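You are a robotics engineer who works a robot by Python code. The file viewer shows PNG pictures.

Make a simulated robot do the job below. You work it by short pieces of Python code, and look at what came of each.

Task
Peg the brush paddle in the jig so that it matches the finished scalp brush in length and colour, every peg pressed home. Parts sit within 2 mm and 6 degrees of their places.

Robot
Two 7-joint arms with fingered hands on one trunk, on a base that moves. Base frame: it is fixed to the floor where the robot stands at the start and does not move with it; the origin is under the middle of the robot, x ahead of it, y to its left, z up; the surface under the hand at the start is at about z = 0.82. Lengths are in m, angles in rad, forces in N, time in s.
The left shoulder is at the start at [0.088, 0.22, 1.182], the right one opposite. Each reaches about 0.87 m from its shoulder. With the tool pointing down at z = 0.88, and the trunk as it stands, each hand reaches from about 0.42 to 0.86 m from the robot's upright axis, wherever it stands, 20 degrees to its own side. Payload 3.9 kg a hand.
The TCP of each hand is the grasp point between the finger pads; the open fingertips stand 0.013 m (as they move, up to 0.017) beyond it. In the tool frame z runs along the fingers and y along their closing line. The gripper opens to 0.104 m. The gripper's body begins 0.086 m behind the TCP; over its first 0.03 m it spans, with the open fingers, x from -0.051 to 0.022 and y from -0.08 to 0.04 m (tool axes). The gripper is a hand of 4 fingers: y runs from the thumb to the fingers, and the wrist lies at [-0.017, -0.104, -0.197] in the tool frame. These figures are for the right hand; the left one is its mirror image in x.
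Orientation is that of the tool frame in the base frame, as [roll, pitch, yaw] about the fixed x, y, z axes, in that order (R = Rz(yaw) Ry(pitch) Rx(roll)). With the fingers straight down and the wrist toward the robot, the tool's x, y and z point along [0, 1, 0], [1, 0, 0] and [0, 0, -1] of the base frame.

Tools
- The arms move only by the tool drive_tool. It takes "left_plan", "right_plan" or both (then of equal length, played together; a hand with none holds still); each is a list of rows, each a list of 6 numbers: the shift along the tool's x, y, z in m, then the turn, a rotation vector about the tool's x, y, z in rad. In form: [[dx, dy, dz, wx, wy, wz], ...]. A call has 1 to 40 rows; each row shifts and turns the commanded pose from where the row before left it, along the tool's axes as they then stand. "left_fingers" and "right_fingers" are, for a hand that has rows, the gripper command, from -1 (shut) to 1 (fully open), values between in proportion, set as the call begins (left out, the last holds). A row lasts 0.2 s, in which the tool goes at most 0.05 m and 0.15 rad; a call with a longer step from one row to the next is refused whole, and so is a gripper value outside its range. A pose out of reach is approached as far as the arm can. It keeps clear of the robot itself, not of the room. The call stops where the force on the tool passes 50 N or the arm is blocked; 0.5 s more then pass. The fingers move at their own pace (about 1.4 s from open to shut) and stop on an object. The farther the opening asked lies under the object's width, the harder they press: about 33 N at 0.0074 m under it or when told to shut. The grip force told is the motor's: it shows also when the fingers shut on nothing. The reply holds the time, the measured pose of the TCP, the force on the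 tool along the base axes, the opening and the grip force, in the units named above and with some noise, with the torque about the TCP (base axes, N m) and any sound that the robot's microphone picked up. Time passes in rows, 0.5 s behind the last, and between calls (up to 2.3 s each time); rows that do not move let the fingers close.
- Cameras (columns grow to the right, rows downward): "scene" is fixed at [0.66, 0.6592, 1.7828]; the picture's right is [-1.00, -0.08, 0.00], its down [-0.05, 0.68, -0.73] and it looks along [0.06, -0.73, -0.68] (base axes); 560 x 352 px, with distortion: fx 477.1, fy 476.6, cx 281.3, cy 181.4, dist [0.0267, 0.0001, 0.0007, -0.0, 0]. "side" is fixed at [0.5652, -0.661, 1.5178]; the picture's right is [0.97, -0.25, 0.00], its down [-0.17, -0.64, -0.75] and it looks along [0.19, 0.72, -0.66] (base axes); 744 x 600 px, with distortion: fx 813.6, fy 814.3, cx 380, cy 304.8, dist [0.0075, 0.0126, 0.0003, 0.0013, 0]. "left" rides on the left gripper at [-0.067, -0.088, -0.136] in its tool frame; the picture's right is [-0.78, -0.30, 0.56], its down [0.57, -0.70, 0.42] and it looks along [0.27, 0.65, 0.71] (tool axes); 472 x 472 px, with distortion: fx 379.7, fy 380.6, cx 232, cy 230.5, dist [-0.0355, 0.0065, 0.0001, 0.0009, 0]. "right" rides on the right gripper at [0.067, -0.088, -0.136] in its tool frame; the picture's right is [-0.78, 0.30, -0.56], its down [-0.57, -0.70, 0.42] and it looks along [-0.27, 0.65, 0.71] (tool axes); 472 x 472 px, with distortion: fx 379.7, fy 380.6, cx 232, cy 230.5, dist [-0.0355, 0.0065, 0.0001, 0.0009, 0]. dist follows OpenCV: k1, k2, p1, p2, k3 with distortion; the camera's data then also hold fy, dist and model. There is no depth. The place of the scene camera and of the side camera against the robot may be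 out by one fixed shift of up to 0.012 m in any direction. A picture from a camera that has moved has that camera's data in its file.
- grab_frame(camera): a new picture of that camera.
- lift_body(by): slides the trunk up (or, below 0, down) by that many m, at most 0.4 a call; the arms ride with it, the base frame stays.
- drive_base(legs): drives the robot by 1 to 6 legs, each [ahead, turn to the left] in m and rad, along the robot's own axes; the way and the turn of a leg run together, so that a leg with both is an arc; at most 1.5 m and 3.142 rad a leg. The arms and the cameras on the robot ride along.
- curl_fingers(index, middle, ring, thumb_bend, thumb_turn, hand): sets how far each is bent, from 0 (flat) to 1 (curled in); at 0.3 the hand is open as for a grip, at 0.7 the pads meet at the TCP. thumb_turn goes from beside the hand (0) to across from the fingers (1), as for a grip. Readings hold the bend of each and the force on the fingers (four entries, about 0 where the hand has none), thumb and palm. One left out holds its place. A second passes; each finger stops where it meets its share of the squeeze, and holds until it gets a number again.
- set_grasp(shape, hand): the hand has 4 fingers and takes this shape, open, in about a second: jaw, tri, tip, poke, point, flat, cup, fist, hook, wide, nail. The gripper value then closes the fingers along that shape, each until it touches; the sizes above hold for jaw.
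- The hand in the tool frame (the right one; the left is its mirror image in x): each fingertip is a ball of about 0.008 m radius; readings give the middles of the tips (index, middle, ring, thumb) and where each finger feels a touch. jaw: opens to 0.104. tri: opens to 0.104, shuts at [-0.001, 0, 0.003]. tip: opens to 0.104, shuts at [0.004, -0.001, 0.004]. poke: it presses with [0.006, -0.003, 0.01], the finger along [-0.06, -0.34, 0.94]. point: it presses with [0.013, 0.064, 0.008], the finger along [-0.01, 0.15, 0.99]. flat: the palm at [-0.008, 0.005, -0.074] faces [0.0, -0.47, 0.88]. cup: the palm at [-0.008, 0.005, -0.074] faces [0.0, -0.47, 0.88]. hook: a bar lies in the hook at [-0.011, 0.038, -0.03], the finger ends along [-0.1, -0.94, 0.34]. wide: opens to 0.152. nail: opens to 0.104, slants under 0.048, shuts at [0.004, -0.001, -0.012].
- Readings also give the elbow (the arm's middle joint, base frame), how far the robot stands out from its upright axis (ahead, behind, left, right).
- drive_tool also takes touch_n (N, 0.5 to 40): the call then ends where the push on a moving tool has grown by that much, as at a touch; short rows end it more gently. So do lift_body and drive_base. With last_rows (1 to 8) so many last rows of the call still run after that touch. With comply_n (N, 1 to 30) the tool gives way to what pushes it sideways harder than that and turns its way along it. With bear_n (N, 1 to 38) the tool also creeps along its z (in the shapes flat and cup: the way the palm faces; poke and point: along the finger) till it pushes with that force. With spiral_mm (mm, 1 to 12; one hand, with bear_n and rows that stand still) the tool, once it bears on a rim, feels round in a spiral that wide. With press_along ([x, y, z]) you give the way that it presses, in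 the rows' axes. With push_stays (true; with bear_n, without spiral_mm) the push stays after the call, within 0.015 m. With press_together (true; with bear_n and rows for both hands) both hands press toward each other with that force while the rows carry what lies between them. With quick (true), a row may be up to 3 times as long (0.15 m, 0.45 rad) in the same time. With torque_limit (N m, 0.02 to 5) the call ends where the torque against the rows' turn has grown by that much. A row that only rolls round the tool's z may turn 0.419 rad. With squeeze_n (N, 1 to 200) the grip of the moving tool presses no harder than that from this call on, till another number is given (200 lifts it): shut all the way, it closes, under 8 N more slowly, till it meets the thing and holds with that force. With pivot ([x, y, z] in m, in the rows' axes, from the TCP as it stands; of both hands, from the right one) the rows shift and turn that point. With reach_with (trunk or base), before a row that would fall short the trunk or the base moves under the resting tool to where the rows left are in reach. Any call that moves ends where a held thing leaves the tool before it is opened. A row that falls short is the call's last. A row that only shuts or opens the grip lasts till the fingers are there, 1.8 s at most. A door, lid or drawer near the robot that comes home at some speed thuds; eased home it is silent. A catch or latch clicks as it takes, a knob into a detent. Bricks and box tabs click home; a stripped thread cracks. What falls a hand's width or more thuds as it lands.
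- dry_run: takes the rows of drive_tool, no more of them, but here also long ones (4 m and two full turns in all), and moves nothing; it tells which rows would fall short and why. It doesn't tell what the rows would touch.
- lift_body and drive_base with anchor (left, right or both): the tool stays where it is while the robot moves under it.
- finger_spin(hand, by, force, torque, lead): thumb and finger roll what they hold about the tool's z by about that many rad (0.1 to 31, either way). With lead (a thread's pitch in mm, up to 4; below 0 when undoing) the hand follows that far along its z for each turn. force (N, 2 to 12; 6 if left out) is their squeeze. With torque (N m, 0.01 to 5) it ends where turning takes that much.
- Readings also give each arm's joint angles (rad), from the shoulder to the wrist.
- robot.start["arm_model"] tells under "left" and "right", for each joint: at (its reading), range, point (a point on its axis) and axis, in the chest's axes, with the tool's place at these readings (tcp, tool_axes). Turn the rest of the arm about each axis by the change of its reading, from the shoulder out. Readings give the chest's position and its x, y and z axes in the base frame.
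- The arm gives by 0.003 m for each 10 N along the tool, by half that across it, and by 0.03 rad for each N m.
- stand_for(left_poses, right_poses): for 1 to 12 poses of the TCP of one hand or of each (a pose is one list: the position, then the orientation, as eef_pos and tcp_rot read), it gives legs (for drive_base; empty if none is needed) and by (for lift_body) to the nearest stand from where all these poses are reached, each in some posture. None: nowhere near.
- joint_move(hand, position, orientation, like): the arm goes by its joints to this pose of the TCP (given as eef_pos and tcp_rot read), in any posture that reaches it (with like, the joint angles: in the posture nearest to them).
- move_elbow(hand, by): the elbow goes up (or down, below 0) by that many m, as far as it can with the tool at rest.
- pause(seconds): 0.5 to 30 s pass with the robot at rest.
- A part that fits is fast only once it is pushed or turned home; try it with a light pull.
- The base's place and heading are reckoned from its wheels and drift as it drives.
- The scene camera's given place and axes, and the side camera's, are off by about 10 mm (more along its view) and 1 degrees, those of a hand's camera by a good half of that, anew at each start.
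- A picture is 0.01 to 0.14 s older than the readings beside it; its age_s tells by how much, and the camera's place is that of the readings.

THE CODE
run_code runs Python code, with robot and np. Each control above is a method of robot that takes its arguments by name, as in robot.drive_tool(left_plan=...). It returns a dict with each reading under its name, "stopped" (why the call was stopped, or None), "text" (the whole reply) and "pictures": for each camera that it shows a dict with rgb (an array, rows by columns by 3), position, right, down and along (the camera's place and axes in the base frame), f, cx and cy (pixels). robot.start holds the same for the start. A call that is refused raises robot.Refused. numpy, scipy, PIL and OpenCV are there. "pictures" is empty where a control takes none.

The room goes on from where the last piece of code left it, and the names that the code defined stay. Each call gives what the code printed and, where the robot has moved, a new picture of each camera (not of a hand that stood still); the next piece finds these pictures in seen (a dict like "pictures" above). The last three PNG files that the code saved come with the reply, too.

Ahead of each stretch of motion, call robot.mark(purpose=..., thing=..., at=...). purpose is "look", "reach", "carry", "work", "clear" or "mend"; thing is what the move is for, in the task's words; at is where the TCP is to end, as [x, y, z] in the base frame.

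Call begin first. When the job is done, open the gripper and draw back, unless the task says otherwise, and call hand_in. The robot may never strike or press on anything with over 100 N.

Request:
begin()

```text
The code runs in /workdir/runs/start0.
clock: 0.0
left_eef_pos: [0.4989, 0.0742, 1.1207]
left_tcp_rot: [3.141, -0.002, 1.571]
left_force: [0.0, -0.6, 0.1]
left_wrist_torque: [0.0, 0.0, 0.0]
left_width: 0.1039
left_finger_force: 0.0
left_shape: jaw
left_bend: [0.3, 0.3, 0.3, 0.3, 0.98]
left_finger forces: [0.0, 0.1, 0.0, 0.0, 0.1, 0.0]
left_fingertips: [[-0.0118, 0.0585, 0.003], [0.011, 0.06, 0.0042], [0.035, 0.0595, -0.0001], [-0.0002, -0.0606, 0.001]]
left_joint angles: [1.031, 0.766, -0.588, 2.295, 0.897, -2.011, 1.25]
left_elbow: [0.3272, 0.3658, 1.1072]
right_eef_pos: [0.5347, -0.2843, 1.1559]
right_tcp_rot: [3.141, 0.0, 1.569]
right_force: [0.2, -1.0, -0.1]
right_wrist_torque: [0.01, 0.03, 0.01]
right_width: 0.1037
right_finger_force: 0.2
right_shape: jaw
right_bend: [0.3, 0.3, 0.3, 0.3, 0.98]
right_finger forces: [0.0, 0.1, 0.0, 0.1, 0.0, 0.1]
right_fingertips: [[0.0113, 0.059, 0.0029], [-0.0101, 0.0599, 0.0044], [-0.0346, 0.0597, -0.0003], [-0.0007, -0.0598, 0.001]]
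right_joint angles: [0.712, 1.419, -0.183, 2.182, 1.316, -1.581, 0.829]
right_elbow: [0.1918, -0.4923, 1.1753]
trunk travel left (down, up): [-0.625, 0.315]
robot x, y, heading: [-0.0023, 0.0002, -0.001]
stands out: [0.613, 0.235, 0.44, 0.566]
chest position: [-0.0007, 0.0005, 1.1731]
chest axes: [[1.0, 0.0, -0.0002], [0.0, 1.0, 0.0001], [0.0002, -0.0001, 1.0]]
at 0 s; pictures: scene, right, left, side
```

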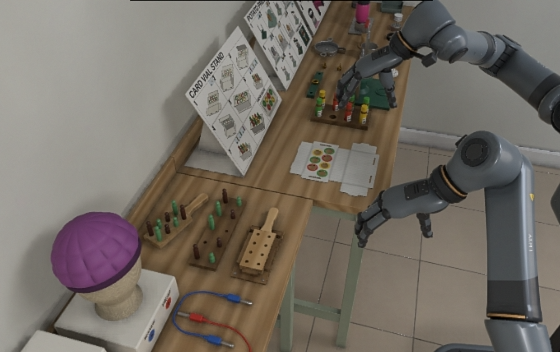

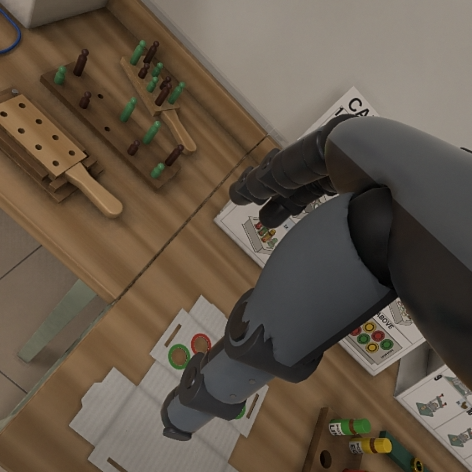

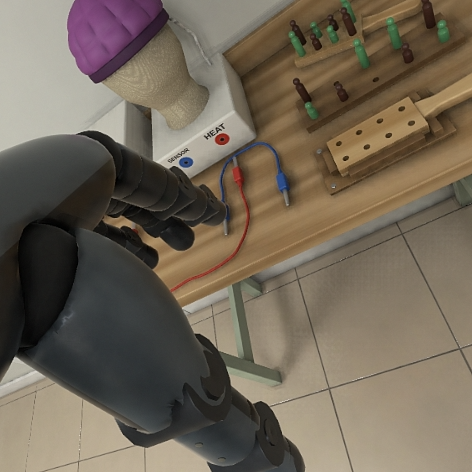

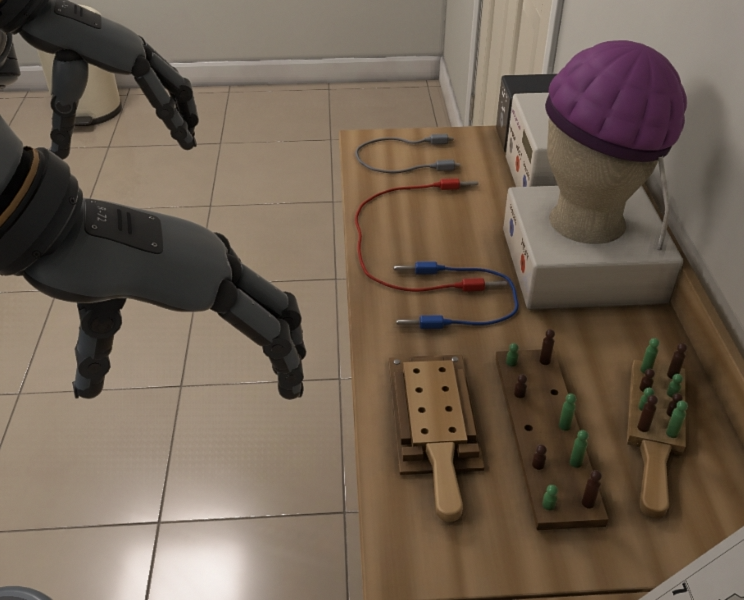

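```python
from PIL import Image
import cv2, os, json
print(robot.start.keys())
for k,v in robot.start['pictures'].items():
    print(k,{a:(b if a!='rgb' else b.shape) for a,b in v.items()})
def crop(p,box,s,name):
    im=Image.fromarray(p['rgb'] if isinstance(p,dict) else p).crop(box)
    im=im.resize((im.width*s,im.height*s),Image.BICUBIC); im.save(name); return im
P0=robot.start['pictures']
crop(P0['side'],(380,320,710,540),4,'a.png')
crop(P0['scene'],(130,175,300,295),7,'b.png')
crop(P0['left'],(270,0,472,200),5,'c.png')
print(robot.start['arm_model'])
print([m for m in dir(robot) if not m.startswith('_')])
```

```text
dict_keys(['stopped', 'text', 'clock', 'left_eef_pos', 'left_tcp_rot', 'left_force', 'left_wrist_torque', 'left_width', 'left_finger_force', 'left_shape', 'left_bend', 'left_finger forces', 'left_fingertips', 'left_joint angles', 'left_elbow', 'right_eef_pos', 'right_tcp_rot', 'right_force', 'right_wrist_torque', 'right_width', 'right_finger_force', 'right_shape', 'right_bend', 'right_finger forces', 'right_fingertips', 'right_joint angles', 'right_elbow', 'trunk travel left (down, up)', 'robot x, y, heading', 'stands out', 'chest position', 'chest axes', 'pictures', 'arm_model'])
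scene {'position': array([0.66  , 0.6592, 1.7828]), 'right': array([-0.9968, -0.0805,  0.    ]), 'down': array([-0.0549,  0.6797, -0.7315]), 'along': array([ 0.0589, -0.7291, -0.6819]), 'f': 477.1, 'cx': 281.3, 'cy': 181.4, 'fy': 476.6, 'dist': array([ 0.0267,  0.0001,  0.0007, -0.    ,  0.    ]), 'model': 'radial', 'age_s': 0.12, 'rgb': (352, 560, 3)}
right {'position': array([ 0.4467, -0.2164,  1.2911]), 'right': array([ 0.2959, -0.7757,  0.5574]), 'down': array([-0.7013, -0.5726, -0.4245]), 'along': array([ 0.6485, -0.2653, -0.7135]), 'f': 379.7, 'cx': 232.0, 'cy': 230.5, 'fy': 380.6, 'dist': array([-0.0355,  0.0065,  0.0001,  0.0009,  0.    ]), 'model': 'radial', 'age_s': 0.04, 'rgb': (472, 472, 3)}
left {'position': array([0.4122, 0.0068, 1.2566]), 'right': array([-0.2963, -0.7753, -0.5577]), 'down': array([-0.7018,  0.5728, -0.4236]), 'along': array([ 0.6479,  0.2659, -0.7139]), 'f': 379.7, 'cx': 232.0, 'cy': 230.5, 'fy': 380.6, 'dist': array([-0.0355,  0.0065,  0.0001,  0.0009,  0.    ]), 'model': 'radial', 'age_s': 0.023, 'rgb': (472, 472, 3)}
side {'position': array([ 0.5652, -0.661 ,  1.5178]), 'right': array([ 0.9683, -0.2499,  0.    ]), 'down': array([-0.1659, -0.6428, -0.7479]), 'along': array([ 0.1869,  0.7242, -0.6638]), 'f': 813.6, 'cx': 380.0, 'cy': 304.8, 'fy': 814.3, 'dist': array([0.0075, 0.0126, 0.0003, 0.0013, 0.    ]), 'model': 'radial', 'age_s': 0.09, 'rgb': (600, 744, 3)}
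{'left': {'at': [1.03132, 0.76672, -0.58835, 2.29546, 0.89658, -2.0101, 1.24983], 'range': [[-1.15192, 2.96706], [-0.40143, 2.56563], [-2.56563, 2.56563], [0.03491, 2.51327], [-2.86234, 2.86234], [-2.00713, 2.00713], [-3.00197, 3.00197]], 'point': [[0.0698, 0.1536, 0.0001], [0.0874, 0.2202, 0.0096], [0.1539, 0.2692, -0.0169], [0.3281, 0.3644, -0.0663], [0.3548, 0.2706, -0.0092], [0.3951, 0.091, 0.1445], [0.4282, 0.091, 0.1006]], 'axis': [[0.0001, -0.9554, -0.2955], [0.5136, -0.2535, 0.8197], [-0.7662, -0.5655, 0.3052], [0.0362, -0.5122, -0.8581], [0.0275, 0.8589, -0.5115], [-0.7578, -0.3158, -0.571], [-0.6017, -0.0002, 0.7987]], 'slides': [False, False, False, False, False, False, False], 'tcp': [0.4995, 0.0742, -0.0521], 'tool_axes': [[-0.0003, 1.0, 0.0], [1.0, 0.0003, -0.0001], [-0.0001, 0.0, -1.0]]}, 'right': {'at': [0.7114, 1.41895, -0.18291, 2.18236, 1.31668, -1.58109, 0.82886], 'range': [[-1.15192, 2.96706], [-0.40143, 2.56563], [-2.56563, 2.56563], [0.03491, 2.51327], [-2.86234, 2.86234], [-2.00713, 2.00713], [-3.00197, 3.00197]], 'point': [[0.0698, -0.1535, 0.0001], [0.0832, -0.2215, 0.0049], [0.1079, -0.3045, 0.0005], [0.191, -0.4915, 0.0045], [0.2707, -0.4305, 0.0566], [0.4306, -0.3013, 0.18], [0.4637, -0.3013, 0.1361]], 'axis': [[-0.0001, -0.9553, 0.2956], [-0.7574, -0.193, -0.6238], [0.285, -0.9572, -0.0499], [-0.44, -0.177, 0.8804], [0.5336, 0.737, 0.4148], [0.5885, -0.6758, 0.4437], [0.6019, -0.0002, -0.7986]], 'slides': [False, False, False, False, False, False, False], 'tcp': [0.5351, -0.2846, -0.0165], 'tool_axes': [[0.0002, 1.0, -0.0001], [1.0, -0.0002, 0.0001], [0.0001, -0.0001, -1.0]]}}
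['Refused', 'start']
at 0 s; pictures: a.png, b.png, c.png
```

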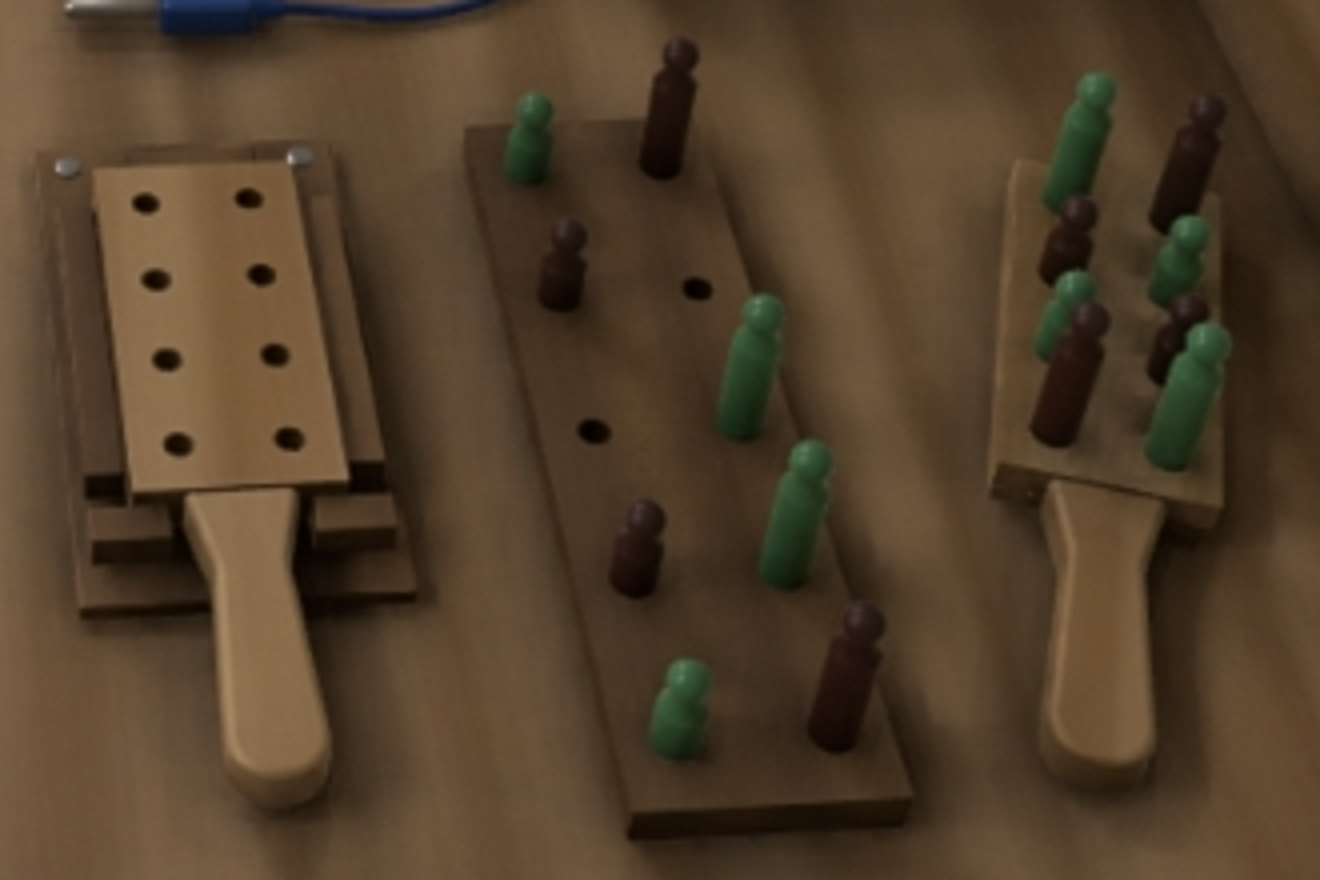

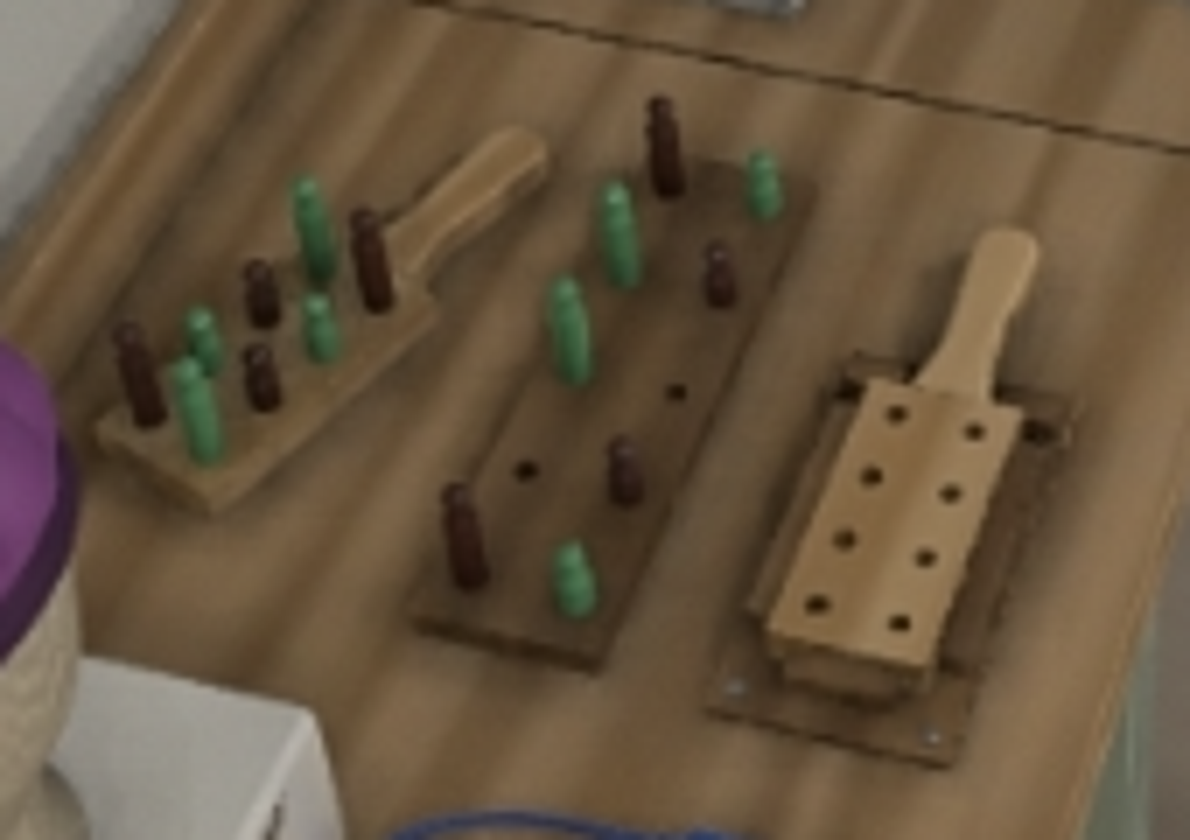

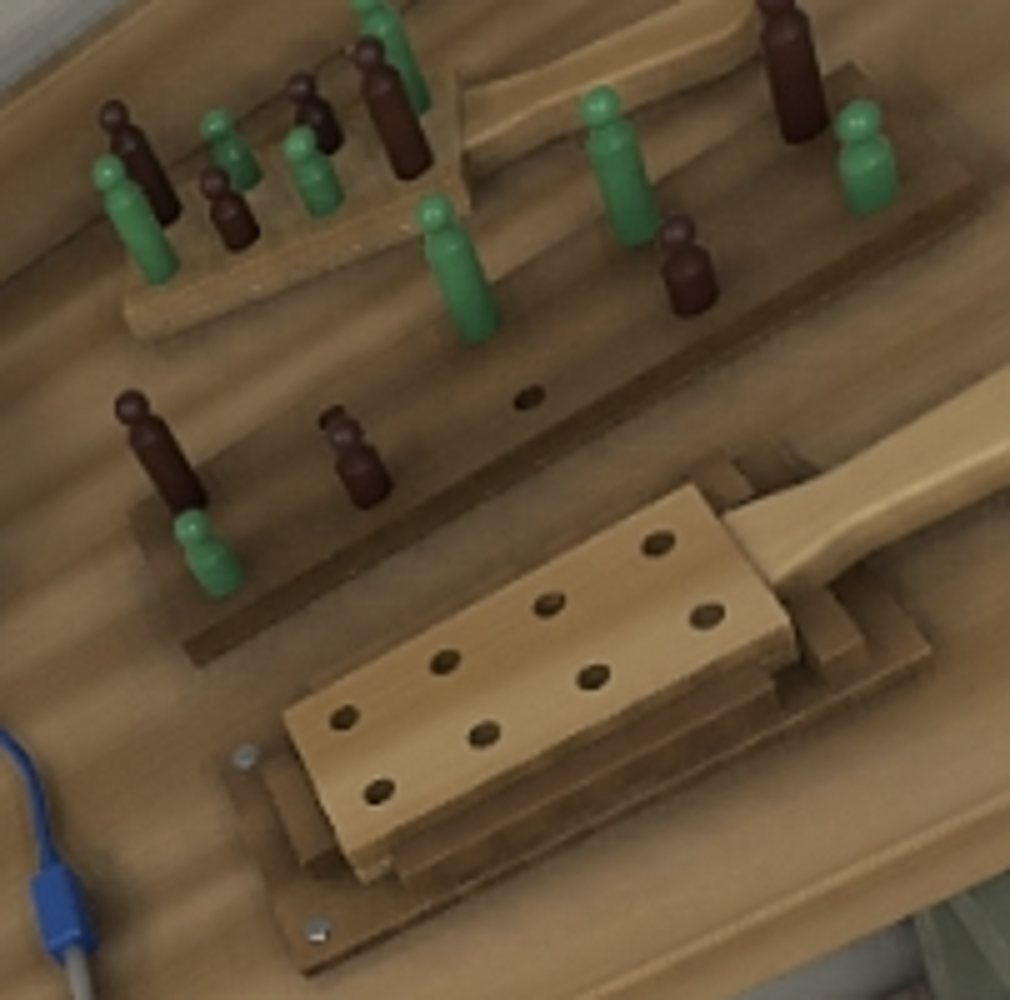

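```python
def avg(cam,n=6):
    ps=[]
    for i in range(n):
        r=robot.grab_frame(camera=cam)
        ps.append(r['pictures'][cam])
    p=dict(ps[-1]); p['rgbf']=np.mean([q['rgb'].astype(float) for q in ps],0)
    p['rgb']=np.clip(p['rgbf']+.5,0,255).astype(np.uint8)
    for k in ['position','right','down','along']:
        p[k]=np.mean([q[k] for q in ps],0)
    return p
A0={c:avg(c,8) for c in ['scene','side','left','right']}
for c in A0: print(c,A0[c]['position'],A0[c]['along'])
def crop(p,box,s,name,gain=1.0):
    a=p['rgb'] if isinstance(p,dict) else p
    a=np.clip(a.astype(float)*gain,0,255).astype(np.uint8)
    im=Image.fromarray(a).crop(box)
    im=im.resize((im.width*s,im.height*s),Image.BICUBIC); im.save(name); return im
crop(A0['right'],(0,20,210,230),5,'a.png',1.5)
crop(A0['side'],(380,320,710,540),4,'b.png',1.5)
crop(A0['left'],(270,0,472,200),5,'c.png',1.4)
```

```text
scene [0.66   0.6592 1.7828] [ 0.0589 -0.7291 -0.6819]
side [ 0.5652 -0.661   1.5178] [ 0.1869  0.7242 -0.6638]
left [0.4122 0.0068 1.2566] [ 0.6479  0.2659 -0.7139]
right [ 0.4467 -0.2164  1.2911] [ 0.6485 -0.2653 -0.7135]
at 0 s; pictures: a.png, b.png, c.png
```

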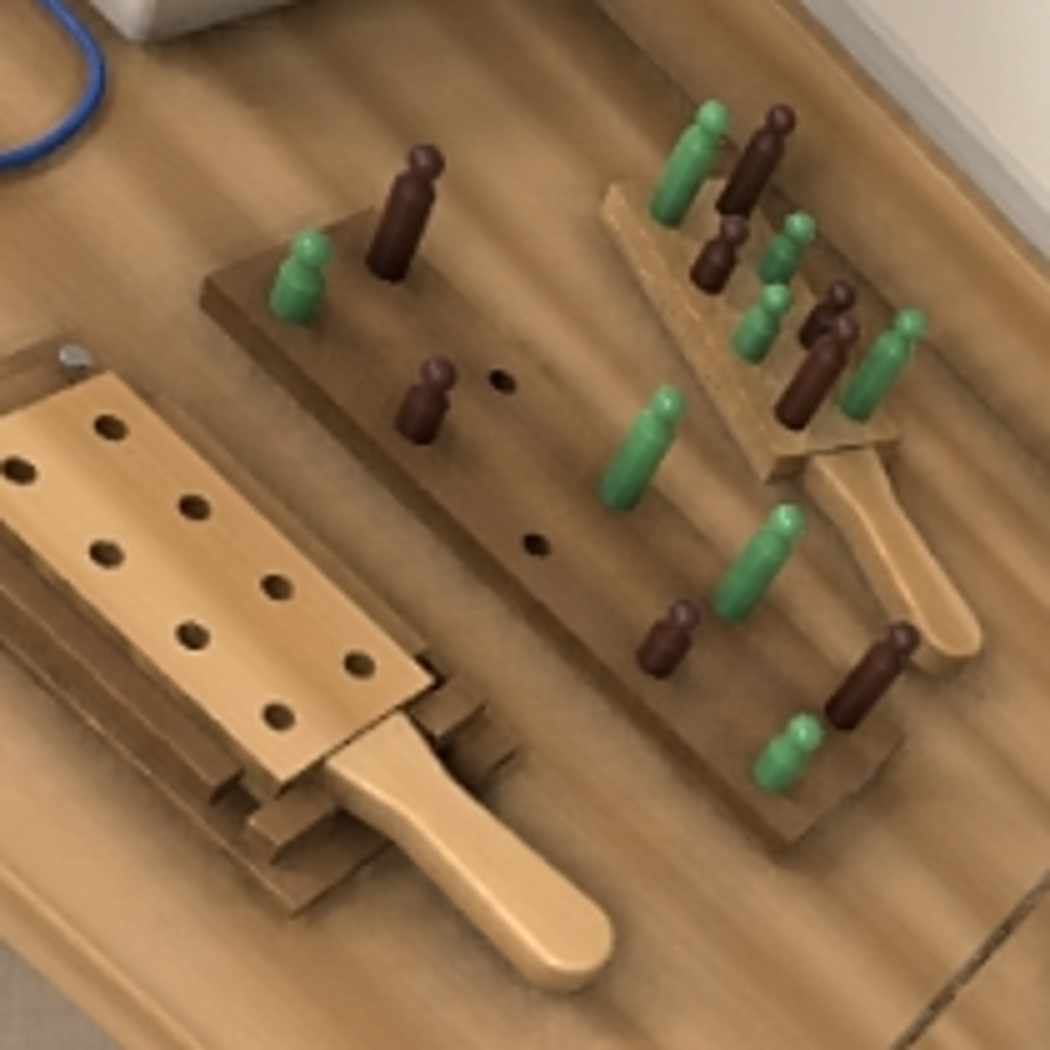

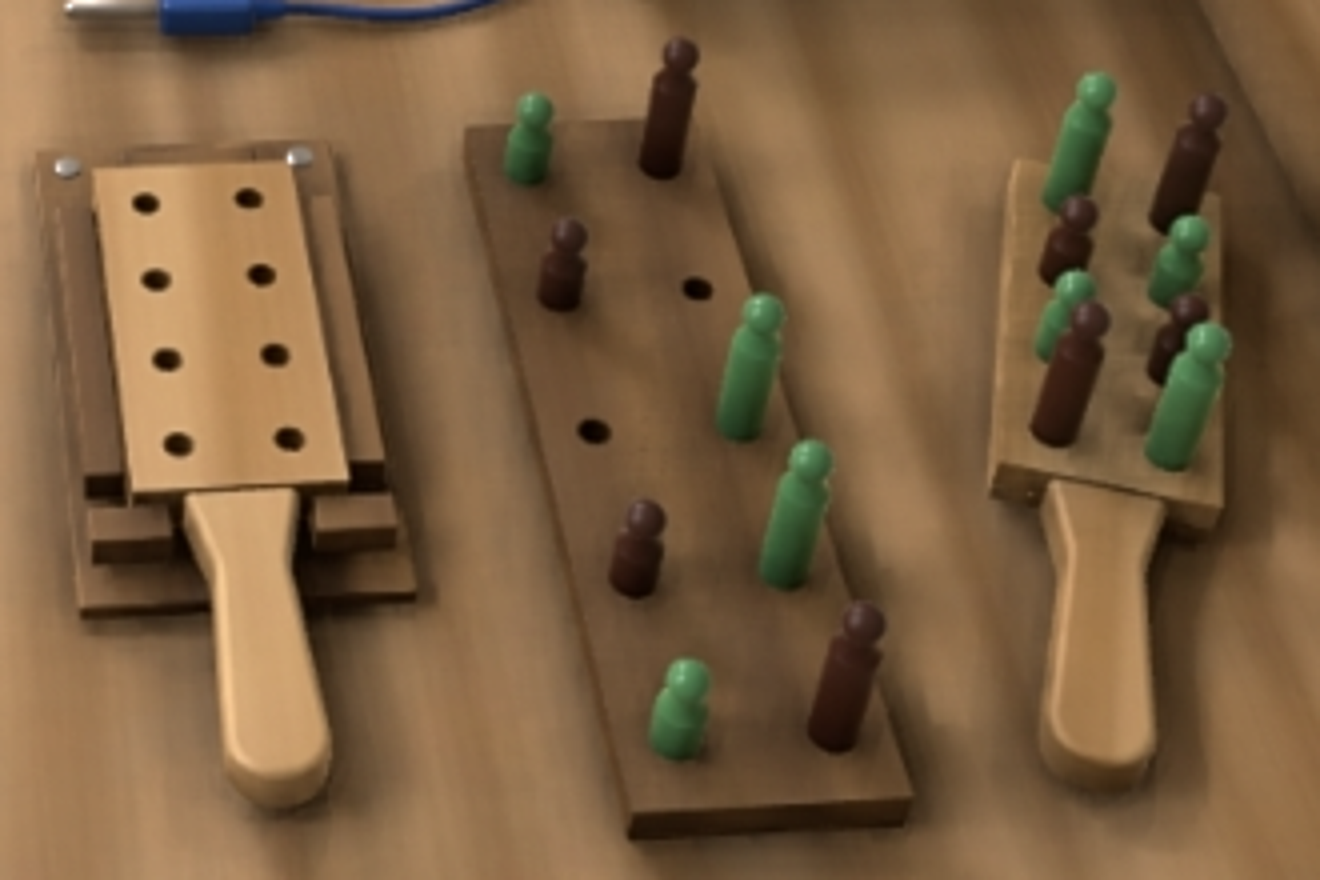

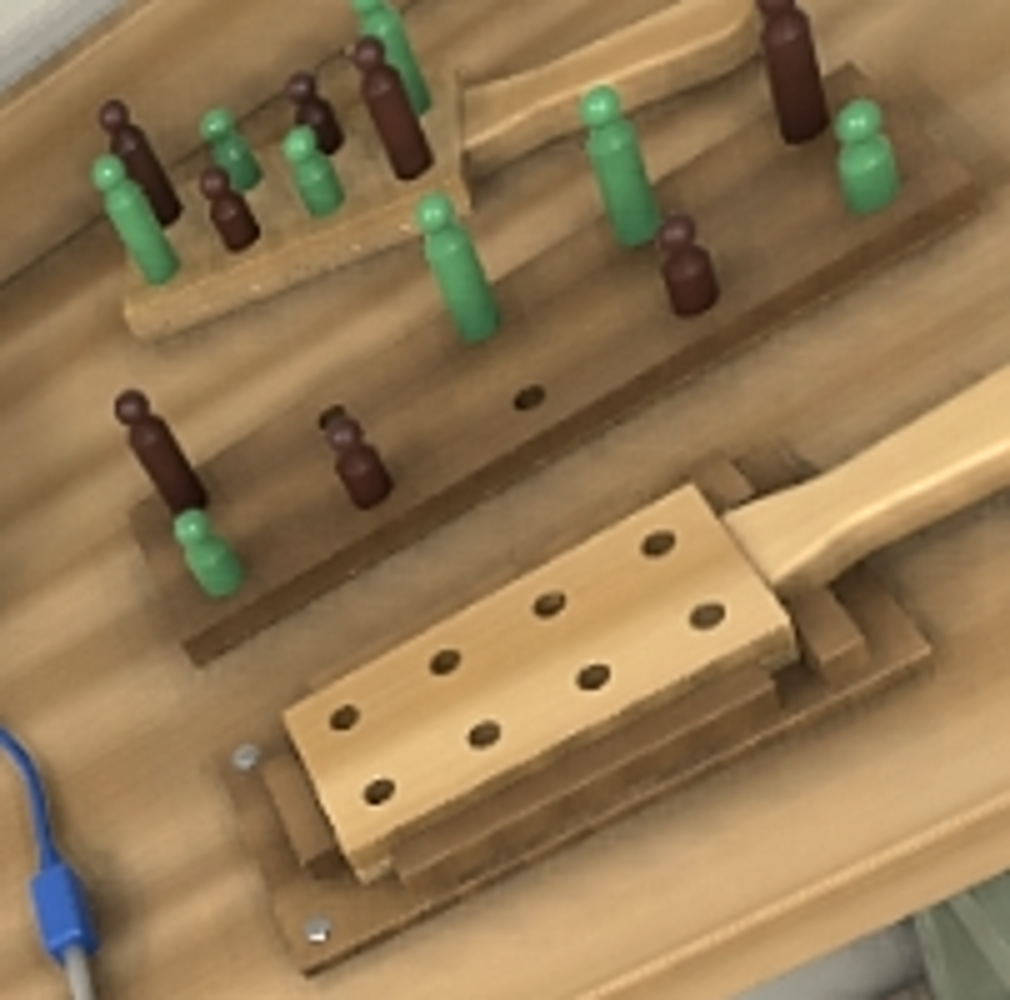

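```python
from scipy.optimize import least_squares
from scipy.spatial.transform import Rotation as Rot
def cam_R(p):
    M=np.array([p['right'],p['down'],p['along']],float).T
    U,S,Vt=np.linalg.svd(M); return U@Vt
def proj_c(p,Xc):
    Xc=np.atleast_2d(Xc); x=Xc[:,0]/Xc[:,2]; y=Xc[:,1]/Xc[:,2]
    k1,k2,p1,p2,k3=p['dist']; r2=x*x+y*y; d=1+k1*r2+k2*r2**2+k3*r2**3
    xd=x*d+2*p1*x*y+p2*(r2+2*x*x); yd=y*d+p1*(r2+2*y*y)+2*p2*x*y
    return np.c_[p['f']*xd+p['cx'],p['fy']*yd+p['cy']]
def cam_pose(p,c=None):
    R=cam_R(p); t=np.array(p['position'],float)
    if c is not None:
        t=t+R@c[:3]; R=R@Rot.from_rotvec(c[3:]).as_matrix()
    return R,t
def proj(p,X,c=None):
    R,t=cam_pose(p,c); return proj_c(p,(np.atleast_2d(X)-t)@R)
def ray(p,uv,c=None):
    K=np.array([[p['f'],0,p['cx']],[0,p['fy'],p['cy']],[0,0,1]])
    n=cv2.undistortPoints(np.array([[uv]],float),K,np.array(p['dist'],float))[0,0]
    R,t=cam_pose(p,c); d=R@np.array([n[0],n[1],1]); return t,d/np.linalg.norm(d)
def onz(p,uv,z,c=None):
    t,d=ray(p,uv,c); return t+d*(z-t[2])/d[2]
def un(box,s,d): return {k:np.array([box[0]+(v[0]+.5)/s-.5,box[1]+(v[1]+.5)/s-.5]) for k,v in d.items()}
O={}
O['side']=un((380,320),4,dict(H00=(146,203),H01=(248,198),H10=(156,279),H11=(261,274),H20=(167,359),H21=(275,354),H30=(178,444),H31=(289,438),
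  E11=(696,288),E20=(593,431),
  R00=(534,110),R01=(680,55),R10=(568,235),R21=(763,313),R30=(646,518),R31=(809,459),R40=(687,679),R41=(863,622),
  M00=(1096,91),M01=(1208,112),M10=(1078,214),M11=(1189,234),M20=(1074,289),M21=(1188,312),M30=(1089,320),M31=(1209,343),S0=(67,167),S1=(299,157)))
O['left']=un((270,0),5,dict(H00=(379,791),H01=(344,717),H10=(484,734),H11=(445,661),H20=(593,677),H21=(549,603),H30=(707,615),H31=(658,543),
  E20=(529,398),R00=(192,528),R01=(131,407),R10=(343,433),R21=(435,213),R30=(678,231),R31=(601,106),R40=(858,121),
  M00=(108,172),M01=(114,116),M10=(214,183),M11=(217,125),M20=(300,143),M21=(301,88),M30=(369,54),S0=(318,930),S1=(246,757)))
O['right']=un((0,20),5,dict(H00=(18,470),H01=(110,427),H10=(105,553),H11=(193,506),H20=(192,635),H21=(276,586),H30=(278,716),H31=(358,664),
  E11=(502,380),E20=(536,544),R00=(311,247),R01=(426,161),R10=(438,373),R21=(667,402),R30=(683,616),R31=(785,521),R40=(805,731),R41=(902,638),
  M00=(712,115),M01=(780,119),M10=(734,229),M11=(799,226),M20=(774,298),M21=(840,294),M30=(843,329),M31=(909,324),S1=(73,357)))
O['scene']=un((130,175),7,dict(H00=(900,623),H01=(818,604),H10=(925,558),H11=(845,539),H20=(950,494),H21=(871,476),H30=(974,431),H31=(896,413),
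  E11=(526,470),E20=(676,392),R00=(571,555),R01=(457,495),R10=(622,449),R21=(565,291),R30=(717,254),R31=(614,194),R40=(761,162),R41=(659,108),
  M00=(188,369),M01=(128,334),M10=(259,354),M11=(200,320),M20=(317,305),M21=(259,270),M30=(364,220),M31=(306,189),S0=(932,737),S1=(736,686)))
def blob(p,uv,r):
    g=p['rgbf'].mean(2) if 'rgbf' in p else p['rgb'].mean(2)
    uv=np.array(uv,float)
    for it in range(3):
        x0,y0=int(round(uv[0])),int(round(uv[1])); R=int(r)+3
        ys,xs=np.mgrid[y0-R:y0+R+1,x0-R:x0+R+1]
        ok=(xs>=0)&(ys>=0)&(xs<g.shape[1])&(ys<g.shape[0])
        w=g[np.clip(ys,0,g.shape[0]-1),np.clip(xs,0,g.shape[1]-1)]; d=np.hypot(xs-uv[0],ys-uv[1])
        ring=(d>r)&(d<r+2)&ok
        Am=np.c_[np.ones(ring.sum()),xs[ring]-x0,ys[ring]-y0]; co=np.linalg.lstsq(Am,w[ring],rcond=None)[0]
        bg=co[0]+co[1]*(xs-x0)+co[2]*(ys-y0)
        q=1-w/bg; q=np.clip(q,0,0.8*q[d<r].max()); q=np.clip(q-0.06,0,None)*(d<=r)*ok
        uv=np.array([(q*xs).sum(),(q*ys).sum()])/q.sum()
    return uv
for c in O:
    for k in O[c]:
        if k[0] in 'HE':
            n=blob(A0[c],O[c][k],{'side':6,'left':5,'right':5,'scene':3.5}[c]); 
            if np.linalg.norm(n-O[c][k])>0.5: print(c,k,n-O[c][k])
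            O[c][k]=n
names=sorted(O['side']); cams=list(O)
X0=np.array([onz(A0['side'],O['side'][k],0.85) for k in names])
sig={'scene':[.008]*3+[.012]*3,'side':[.008]*3+[.012]*3,'left':[.004]*3+[.007]*3,'right':[.004]*3+[.007]*3}
def res(v):
    X=v[:len(names)*3].reshape(-1,3); C=v[len(names)*3:].reshape(-1,6); r=[]
    for i,c in enumerate(cams):
        ks=list(O[c]); uv=proj(A0[c],X[[names.index(k) for k in ks]],C[i])
        w=np.array([1/0.12 if k[0] in 'HE' else 1/0.3 for k in ks])[:,None]
        r+=list(((uv-np.array([O[c][k] for k in ks]))*w).ravel()); r+=list(C[i]/sig[c])
    return np.array(r)
s=least_squares(res,np.r_[X0.ravel(),np.zeros(24)],x_scale=1e-3)
X=dict(zip(names,s.x[:len(names)*3].reshape(-1,3))); C=dict(zip(cams,s.x[len(names)*3:].reshape(-1,6)))
np.set_printoptions(precision=4,suppress=True,linewidth=150)
print(np.sqrt(np.mean(s.fun**2)))
for k in X: print(k,X[k])
print(C)
cov=np.linalg.inv(s.jac.T@s.jac); print(np.sqrt(np.diag(cov))[6:9])
```

```text
0.4627007783044054
E11 [ 0.9162 -0.0938  0.838 ]
E20 [ 0.8683 -0.1355  0.8375]
H00 [ 0.7717 -0.0318  0.8463]
H01 [ 0.801  -0.0372  0.8465]
H10 [ 0.7662 -0.0611  0.8461]
H11 [ 0.7955 -0.0665  0.8463]
H20 [ 0.7607 -0.0903  0.8459]
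H21 [ 0.79   -0.0957  0.8459]
H30 [ 0.7553 -0.1196  0.8457]
H31 [ 0.7845 -0.1251  0.846 ]
M00 [ 1.0307 -0.0901  0.8864]
M01 [ 1.057  -0.105   0.8857]
M10 [ 1.0161 -0.116   0.8662]
M11 [ 1.0418 -0.1305  0.8664]
M20 [ 1.0009 -0.1417  0.8665]
M21 [ 1.0269 -0.1564  0.866 ]
M30 [ 0.9867 -0.1677  0.8853]
M31 [ 1.0129 -0.1823  0.8851]
R00 [ 0.886  -0.038   0.8631]
R01 [ 0.9251 -0.0456  0.8828]
R10 [ 0.8771 -0.087   0.8628]
R21 [ 0.9068 -0.1428  0.8822]
R30 [ 0.8591 -0.1846  0.8619]
R31 [ 0.8973 -0.1915  0.8824]
R40 [ 0.8497 -0.2331  0.8622]
R41 [ 0.8889 -0.2403  0.8813]
S0 [0.7577 0.0024 0.8309]
S1 [ 0.8258 -0.0107  0.8319]
{'side': array([-0.0004,  0.0009,  0.0049,  0.0131,  0.0013, -0.0084]), 'left': array([ 0.0003, -0.002 ,  0.0073,  0.0012,  0.0001, -0.0042]), 'right': array([ 0.0027,  0.0026, -0.0067, -0.0082, -0.0007,  0.0004]), 'scene': array([ 0.003 ,  0.    , -0.0023, -0.0087, -0.0034, -0.006 ])}
[0.004  0.0034 0.0047]
at 0 s; pictures: none, as the robot has not moved
```

```python
zt=0.826
for uv in [(342,130),(352,400),(366,598),(672,295),(735,400),(527,305),(680,300)]: print('side',uv,onz(A0['side'],uv,zt,C['side']))
for uv in [(244,176),(283,97),(313,200),(355,212),(270,340)]: print('scene',uv,onz(A0['scene'],uv,zt,C['scene']))
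def tri(obs):
    Am=np.zeros((3,3)); b=np.zeros(3)
    for p,uv,c in obs:
        t,d=ray(p,uv,c); M=np.eye(3)-np.outer(d,d); Am+=M; b+=M@t
    x=np.linalg.solve(Am,b); return x,[np.round(proj(p,x,c)[0]-uv,1) for p,uv,c in obs]
print('card top',tri([(A0['scene'],(185,95),C['scene']),(A0['right'],(354,86),C['right'])]))
print('card bot',tri([(A0['scene'],(244,176),C['scene']),(A0['right'],(213,220),C['right'])]))
print('cap',tri([(A0['scene'],(96,248),C['scene']),(A0['side'],(616,98),C['side'])]))
u=(X['H30']+X['H31']-X['H00']-X['H01']); u/=np.linalg.norm(u); ang=np.arctan2(u[0],-u[1]); print('paddle angle',np.degrees(ang))
yaw=ang+np.pi/4
poses=[list(X[k]+[0,0,dz])+[np.pi,0,np.pi/2+yaw] for k,dz in [('R00',-.01),('R01',-.01),('R01',.06),('R40',-.01),('R41',-.01),('R41',.06),('H00',.015),('H30',.015),('H30',.1),('H01',.1)]]
r=robot.stand_for(right_poses=poses); print(r['text'])
```

```text
side (342, 130) [0.8149 0.5728 0.826 ]
side (352, 400) [ 0.6941 -0.0407  0.826 ]
side (366, 598) [ 0.653  -0.2805  0.826 ]
side (672, 295) [1.1431 0.0404 0.826 ]
side (735, 400) [ 1.1181 -0.1445  0.826 ]
side (527, 305) [0.9504 0.0668 0.826 ]
side (680, 300) [1.1481 0.0288 0.826 ]
scene (244, 176) [ 0.8546 -0.3591  0.826 ]
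scene (283, 97) [ 0.7751 -0.7849  0.826 ]
scene (313, 200) [ 0.6477 -0.2782  0.826 ]
scene (355, 212) [ 0.5317 -0.2427  0.826 ]
scene (270, 340) [0.7238 0.1515 0.826 ]
card top (array([ 1.0018, -0.385 ,  1.0847]), [array([-0.2, -1. ]), array([-1.8,  0.5])])
card bot (array([ 0.8536, -0.3552,  0.8293]), [array([0.1, 0.1]), array([ 0.2, -0.1])])
cap (array([1.0516, 0.1265, 1.0746]), [array([-0.3, -0.2]), array([-0.6,  0.3])])
paddle angle -10.60327057653167
legs: [[0.3, 0.0]]
by: 0.0
at 0 s; pictures: scene, side
```

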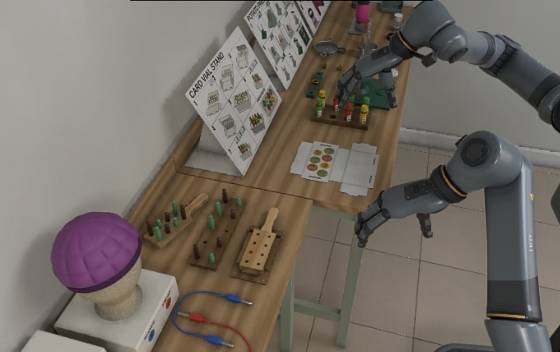

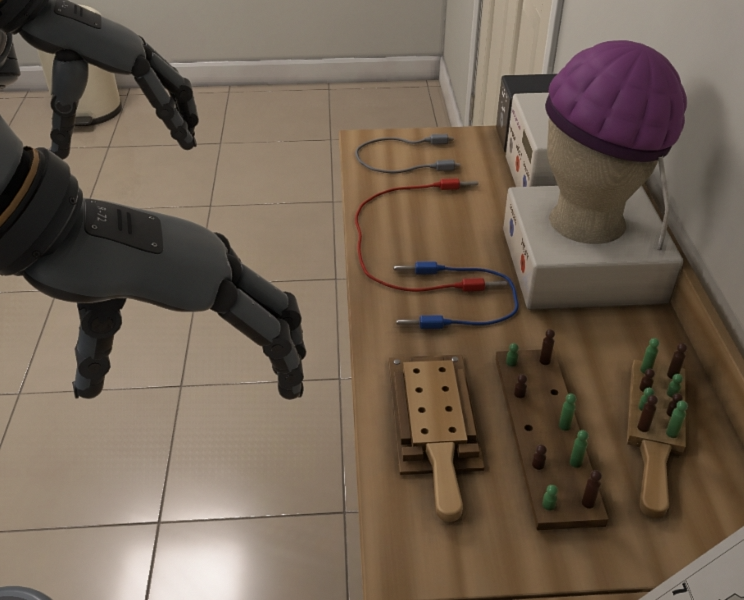

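```python
print('leg scene',onz(A0['scene'],(342,345),0,C['scene']))
print('leg right',onz(A0['right'],(24,358),0,C['right']))
print('foot left',onz(A0['left'],(280,378),0.0,C['left']),onz(A0['left'],(468,200),0.0,C['left']))
crop(A0['scene'],(260,150,560,352),4,'a.png',1.3)
for d in [0.2]:
    ps=[[p[0]-d]+p[1:] for p in poses]
    print(d,robot.stand_for(right_poses=ps)['text'])
```

```text
leg scene [ 0.4939 -0.2917  0.    ]
leg right [ 0.7045 -0.253   0.    ]
foot left [0.8634 0.5192 0.    ] [ 1.0529 -0.3216  0.    ]
0.2 legs: [[0.075, 0.0]]
by: 0.0
at 0 s; pictures: scene, side, a.png
```

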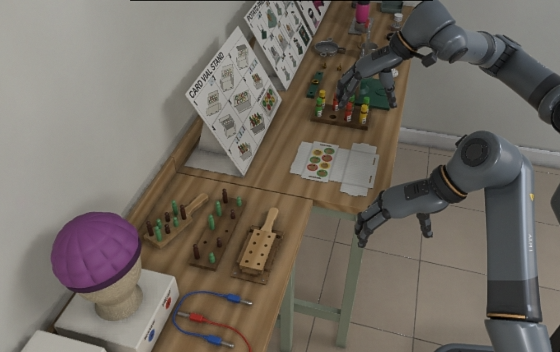

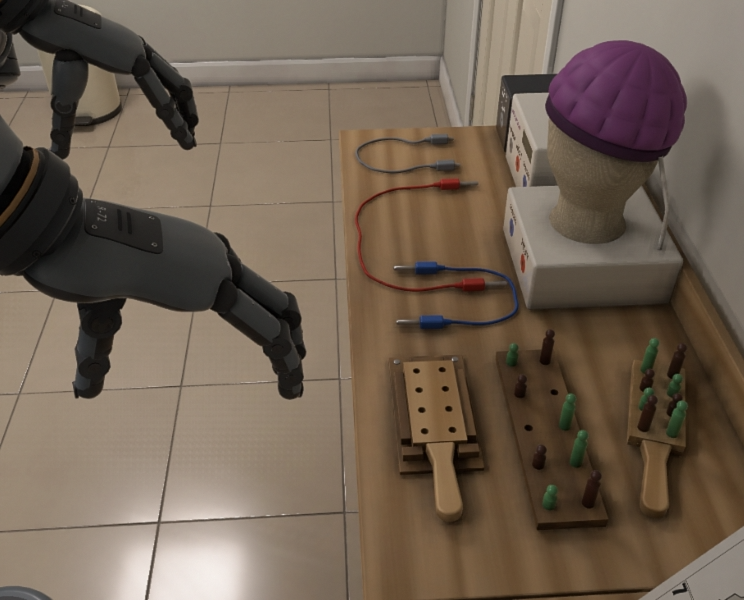

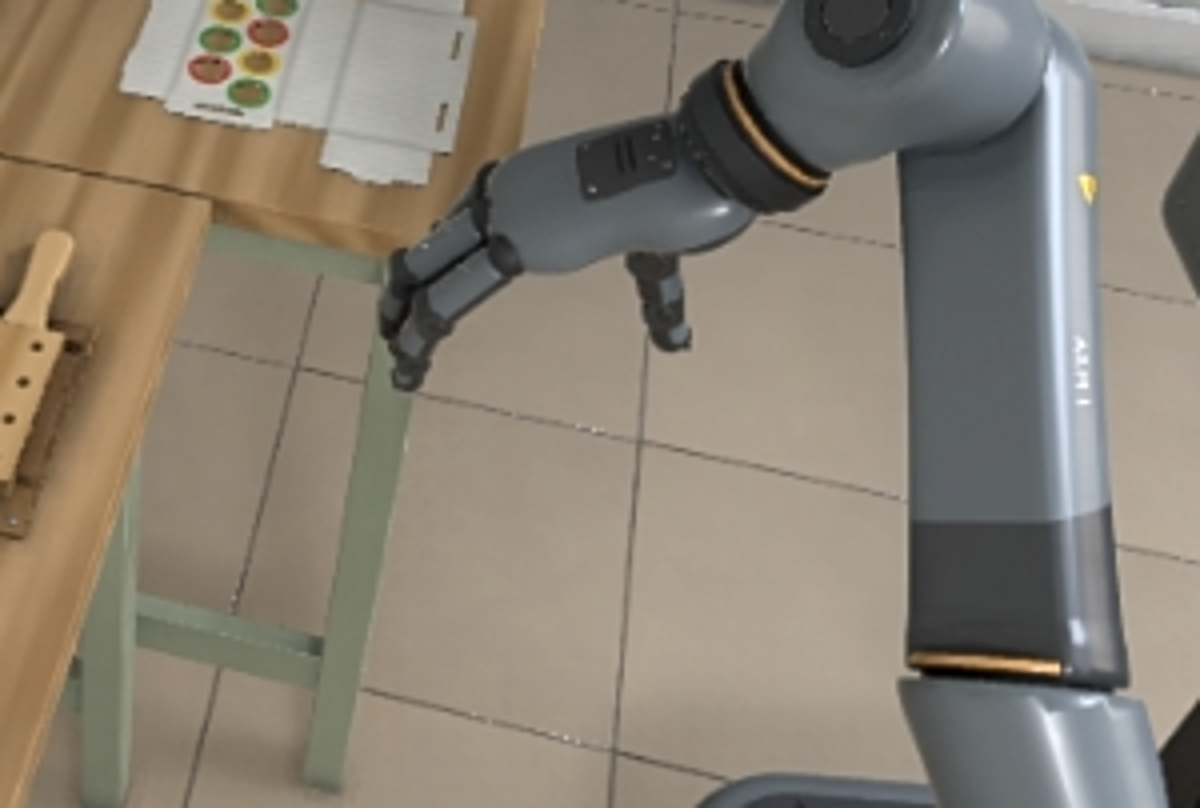

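```python
for z in [0.1,0.2,0.3]: print(z,onz(A0['scene'],(436,350),z,C['scene']),onz(A0['scene'],(450,344),z,C['scene']),onz(A0['scene'],(490,345),z,C['scene']))
def Rdown(yaw): return Rot.from_euler('xyz',[np.pi,0,np.pi/2+yaw]).as_matrix()
def rows_between(p0,R0,wps):
    rows=[]; p=np.array(p0,float); R=R0
    for q,Q in wps:
        rows.append([float(a) for a in np.r_[R.T@(np.array(q)-p),Rot.from_matrix(R.T@Q).as_rotvec()]]); p=np.array(q,float); R=Q
    return rows
S=robot.start
p0=np.array(S['right_eef_pos']); R0=Rot.from_euler('xyz',S['right_tcp_rot']).as_matrix()
for d in [0.17,0.2,0.23]:
    wps=[(np.array(p[:3])-[d,0,0],Rdown(yaw)) for p in poses]
    wps=[(np.array([0.85-d,-0.2,1.0]),Rdown(yaw))]+wps
    print(d,robot.dry_run(right_plan=rows_between(p0,R0,wps))['text'])
```

```text
0.1 [ 0.1551 -0.2509  0.1   ] [ 0.0993 -0.2801  0.1   ] [-0.0485 -0.2904  0.1   ]
0.2 [ 0.1849 -0.1968  0.2   ] [ 0.1324 -0.2242  0.2   ] [-0.0066 -0.2339  0.2   ]
0.3 [ 0.2147 -0.1427  0.3   ] [ 0.1655 -0.1684  0.3   ] [ 0.0352 -0.1775  0.3   ]
0.17 every row is in reach
right fingertips at the last pose, as now bent (base frame): [[0.673, 0.006, 0.943], [0.687, -0.012, 0.942], [0.7, -0.033, 0.946], [0.582, -0.071, 0.945]]
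0.2 every row is in reach
right fingertips at the last pose, as now bent (base frame): [[0.643, 0.006, 0.943], [0.657, -0.012, 0.942], [0.67, -0.033, 0.946], [0.552, -0.071, 0.945]]
0.23 every row is in reach
right fingertips at the last pose, as now bent (base frame): [[0.613, 0.006, 0.943], [0.627, -0.012, 0.942], [0.64, -0.033, 0.946], [0.522, -0.071, 0.945]]
at 0 s; pictures: scene, side
```

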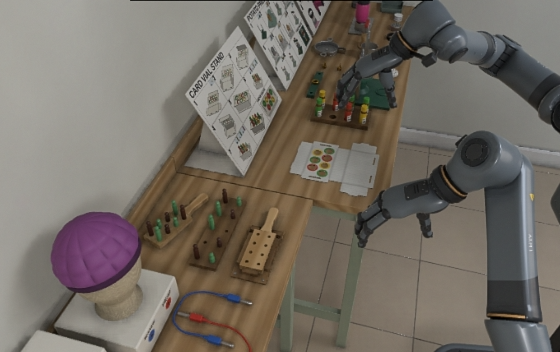

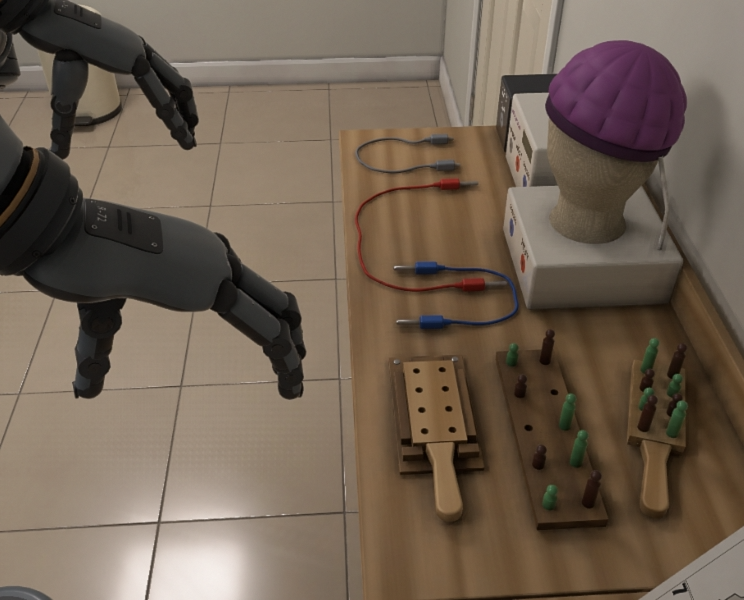

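```python
robot.mark(purpose="reach",thing="short green peg in the rack",at=[0.745,-0.284,1.156])
r=robot.drive_base(legs=[[0.21,0.0]]); print(r['text'])
r=robot.set_grasp(shape='tri',hand='right'); print(r['text'])
last=r
```

```text
clock: 2.0
left_eef_pos: [0.7083, 0.0743, 1.1196]
left_tcp_rot: [-3.14, -0.002, 1.573]
left_force: [0.6, 0.0, -0.6]
left_wrist_torque: [0.02, 0.04, -0.03]
left_width: 0.1039
left_finger_force: 0.1
left_shape: jaw
left_bend: [0.3, 0.3, 0.3, 0.3, 0.98]
left_finger forces: [0.1, 0.0, 0.0, 0.0, 0.0, 0.0]
left_fingertips: [[-0.0118, 0.0585, 0.003], [0.011, 0.06, 0.0042], [0.035, 0.0595, -0.0001], [-0.0002, -0.0606, 0.001]]
left_joint angles: [1.031, 0.766, -0.588, 2.295, 0.897, -2.011, 1.25]
left_elbow: [0.5325, 0.3626, 1.1027]
right_eef_pos: [0.7453, -0.2844, 1.1535]
right_tcp_rot: [-3.14, 0.0, 1.571]
right_force: [-0.1, -0.3, -0.7]
right_wrist_torque: [-0.01, 0.06, -0.02]
right_width: 0.1036
right_finger_force: 0.0
right_shape: jaw
right_bend: [0.3, 0.3, 0.3, 0.3, 0.98]
right_finger forces: [0.0, 0.1, 0.0, 0.1, 0.0, 0.1]
right_fingertips: [[0.0113, 0.059, 0.0029], [-0.0101, 0.0599, 0.0044], [-0.0342, 0.0597, -0.0001], [-0.0007, -0.0598, 0.001]]
right_joint angles: [0.71, 1.419, -0.183, 2.182, 1.316, -1.581, 0.829]
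right_elbow: [0.3975, -0.4916, 1.1764]
trunk travel left (down, up): [-0.625, 0.315]
robot x, y, heading: [0.2063, -0.0006, -0.003]
stands out: [0.614, 0.235, 0.44, 0.566]
chest position: [0.209, -0.0014, 1.1714]
chest axes: [[1.0, 0.0013, -0.0014], [-0.0013, 1.0, 0.0001], [0.0014, -0.0001, 1.0]]
clock: 3.0
left_eef_pos: [0.7087, 0.0744, 1.1192]
left_tcp_rot: [3.141, -0.002, 1.573]
left_force: [0.3, -0.1, -0.4]
left_wrist_torque: [-0.01, 0.03, -0.01]
left_width: 0.1039
left_finger_force: 0.0
left_shape: jaw
left_bend: [0.3, 0.3, 0.3, 0.3, 0.98]
left_finger forces: [0.0, 0.0, 0.0, 0.1, 0.0, 0.0]
left_fingertips: [[-0.0118, 0.0585, 0.003], [0.011, 0.06, 0.0042], [0.035, 0.0595, -0.0001], [-0.0002, -0.0606, 0.001]]
left_joint angles: [1.031, 0.766, -0.588, 2.295, 0.897, -2.011, 1.25]
left_elbow: [0.5325, 0.3626, 1.1027]
right_eef_pos: [0.7434, -0.2843, 1.1562]
right_tcp_rot: [3.141, 0.0, 1.571]
right_force: [0.1, 0.3, 0.0]
right_wrist_torque: [-0.04, -0.01, -0.02]
right_width: 0.1037
right_finger_force: 0.0
right_shape: tri
right_bend: [0.3, 0.3, 0.92, 0.3, 0.98]
right_finger forces: [0.0, 0.0, 0.1, 0.0, 0.0, 0.1]
right_fingertips: [[0.0113, 0.059, 0.0029], [-0.0101, 0.0599, 0.0044], [-0.03, -0.0068, -0.049], [-0.0007, -0.0598, 0.001]]
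right_joint angles: [0.712, 1.419, -0.183, 2.182, 1.316, -1.581, 0.829]
right_elbow: [0.3975, -0.4916, 1.1764]
trunk travel left (down, up): [-0.625, 0.315]
robot x, y, heading: [0.2062, -0.0006, -0.003]
stands out: [0.613, 0.235, 0.44, 0.566]
chest position: [0.2075, -0.0013, 1.172]
chest axes: [[1.0, 0.0014, -0.0001], [-0.0014, 1.0, 0.0001], [0.0001, -0.0001, 1.0]]
at 3 s; pictures: scene, right, left, side
```

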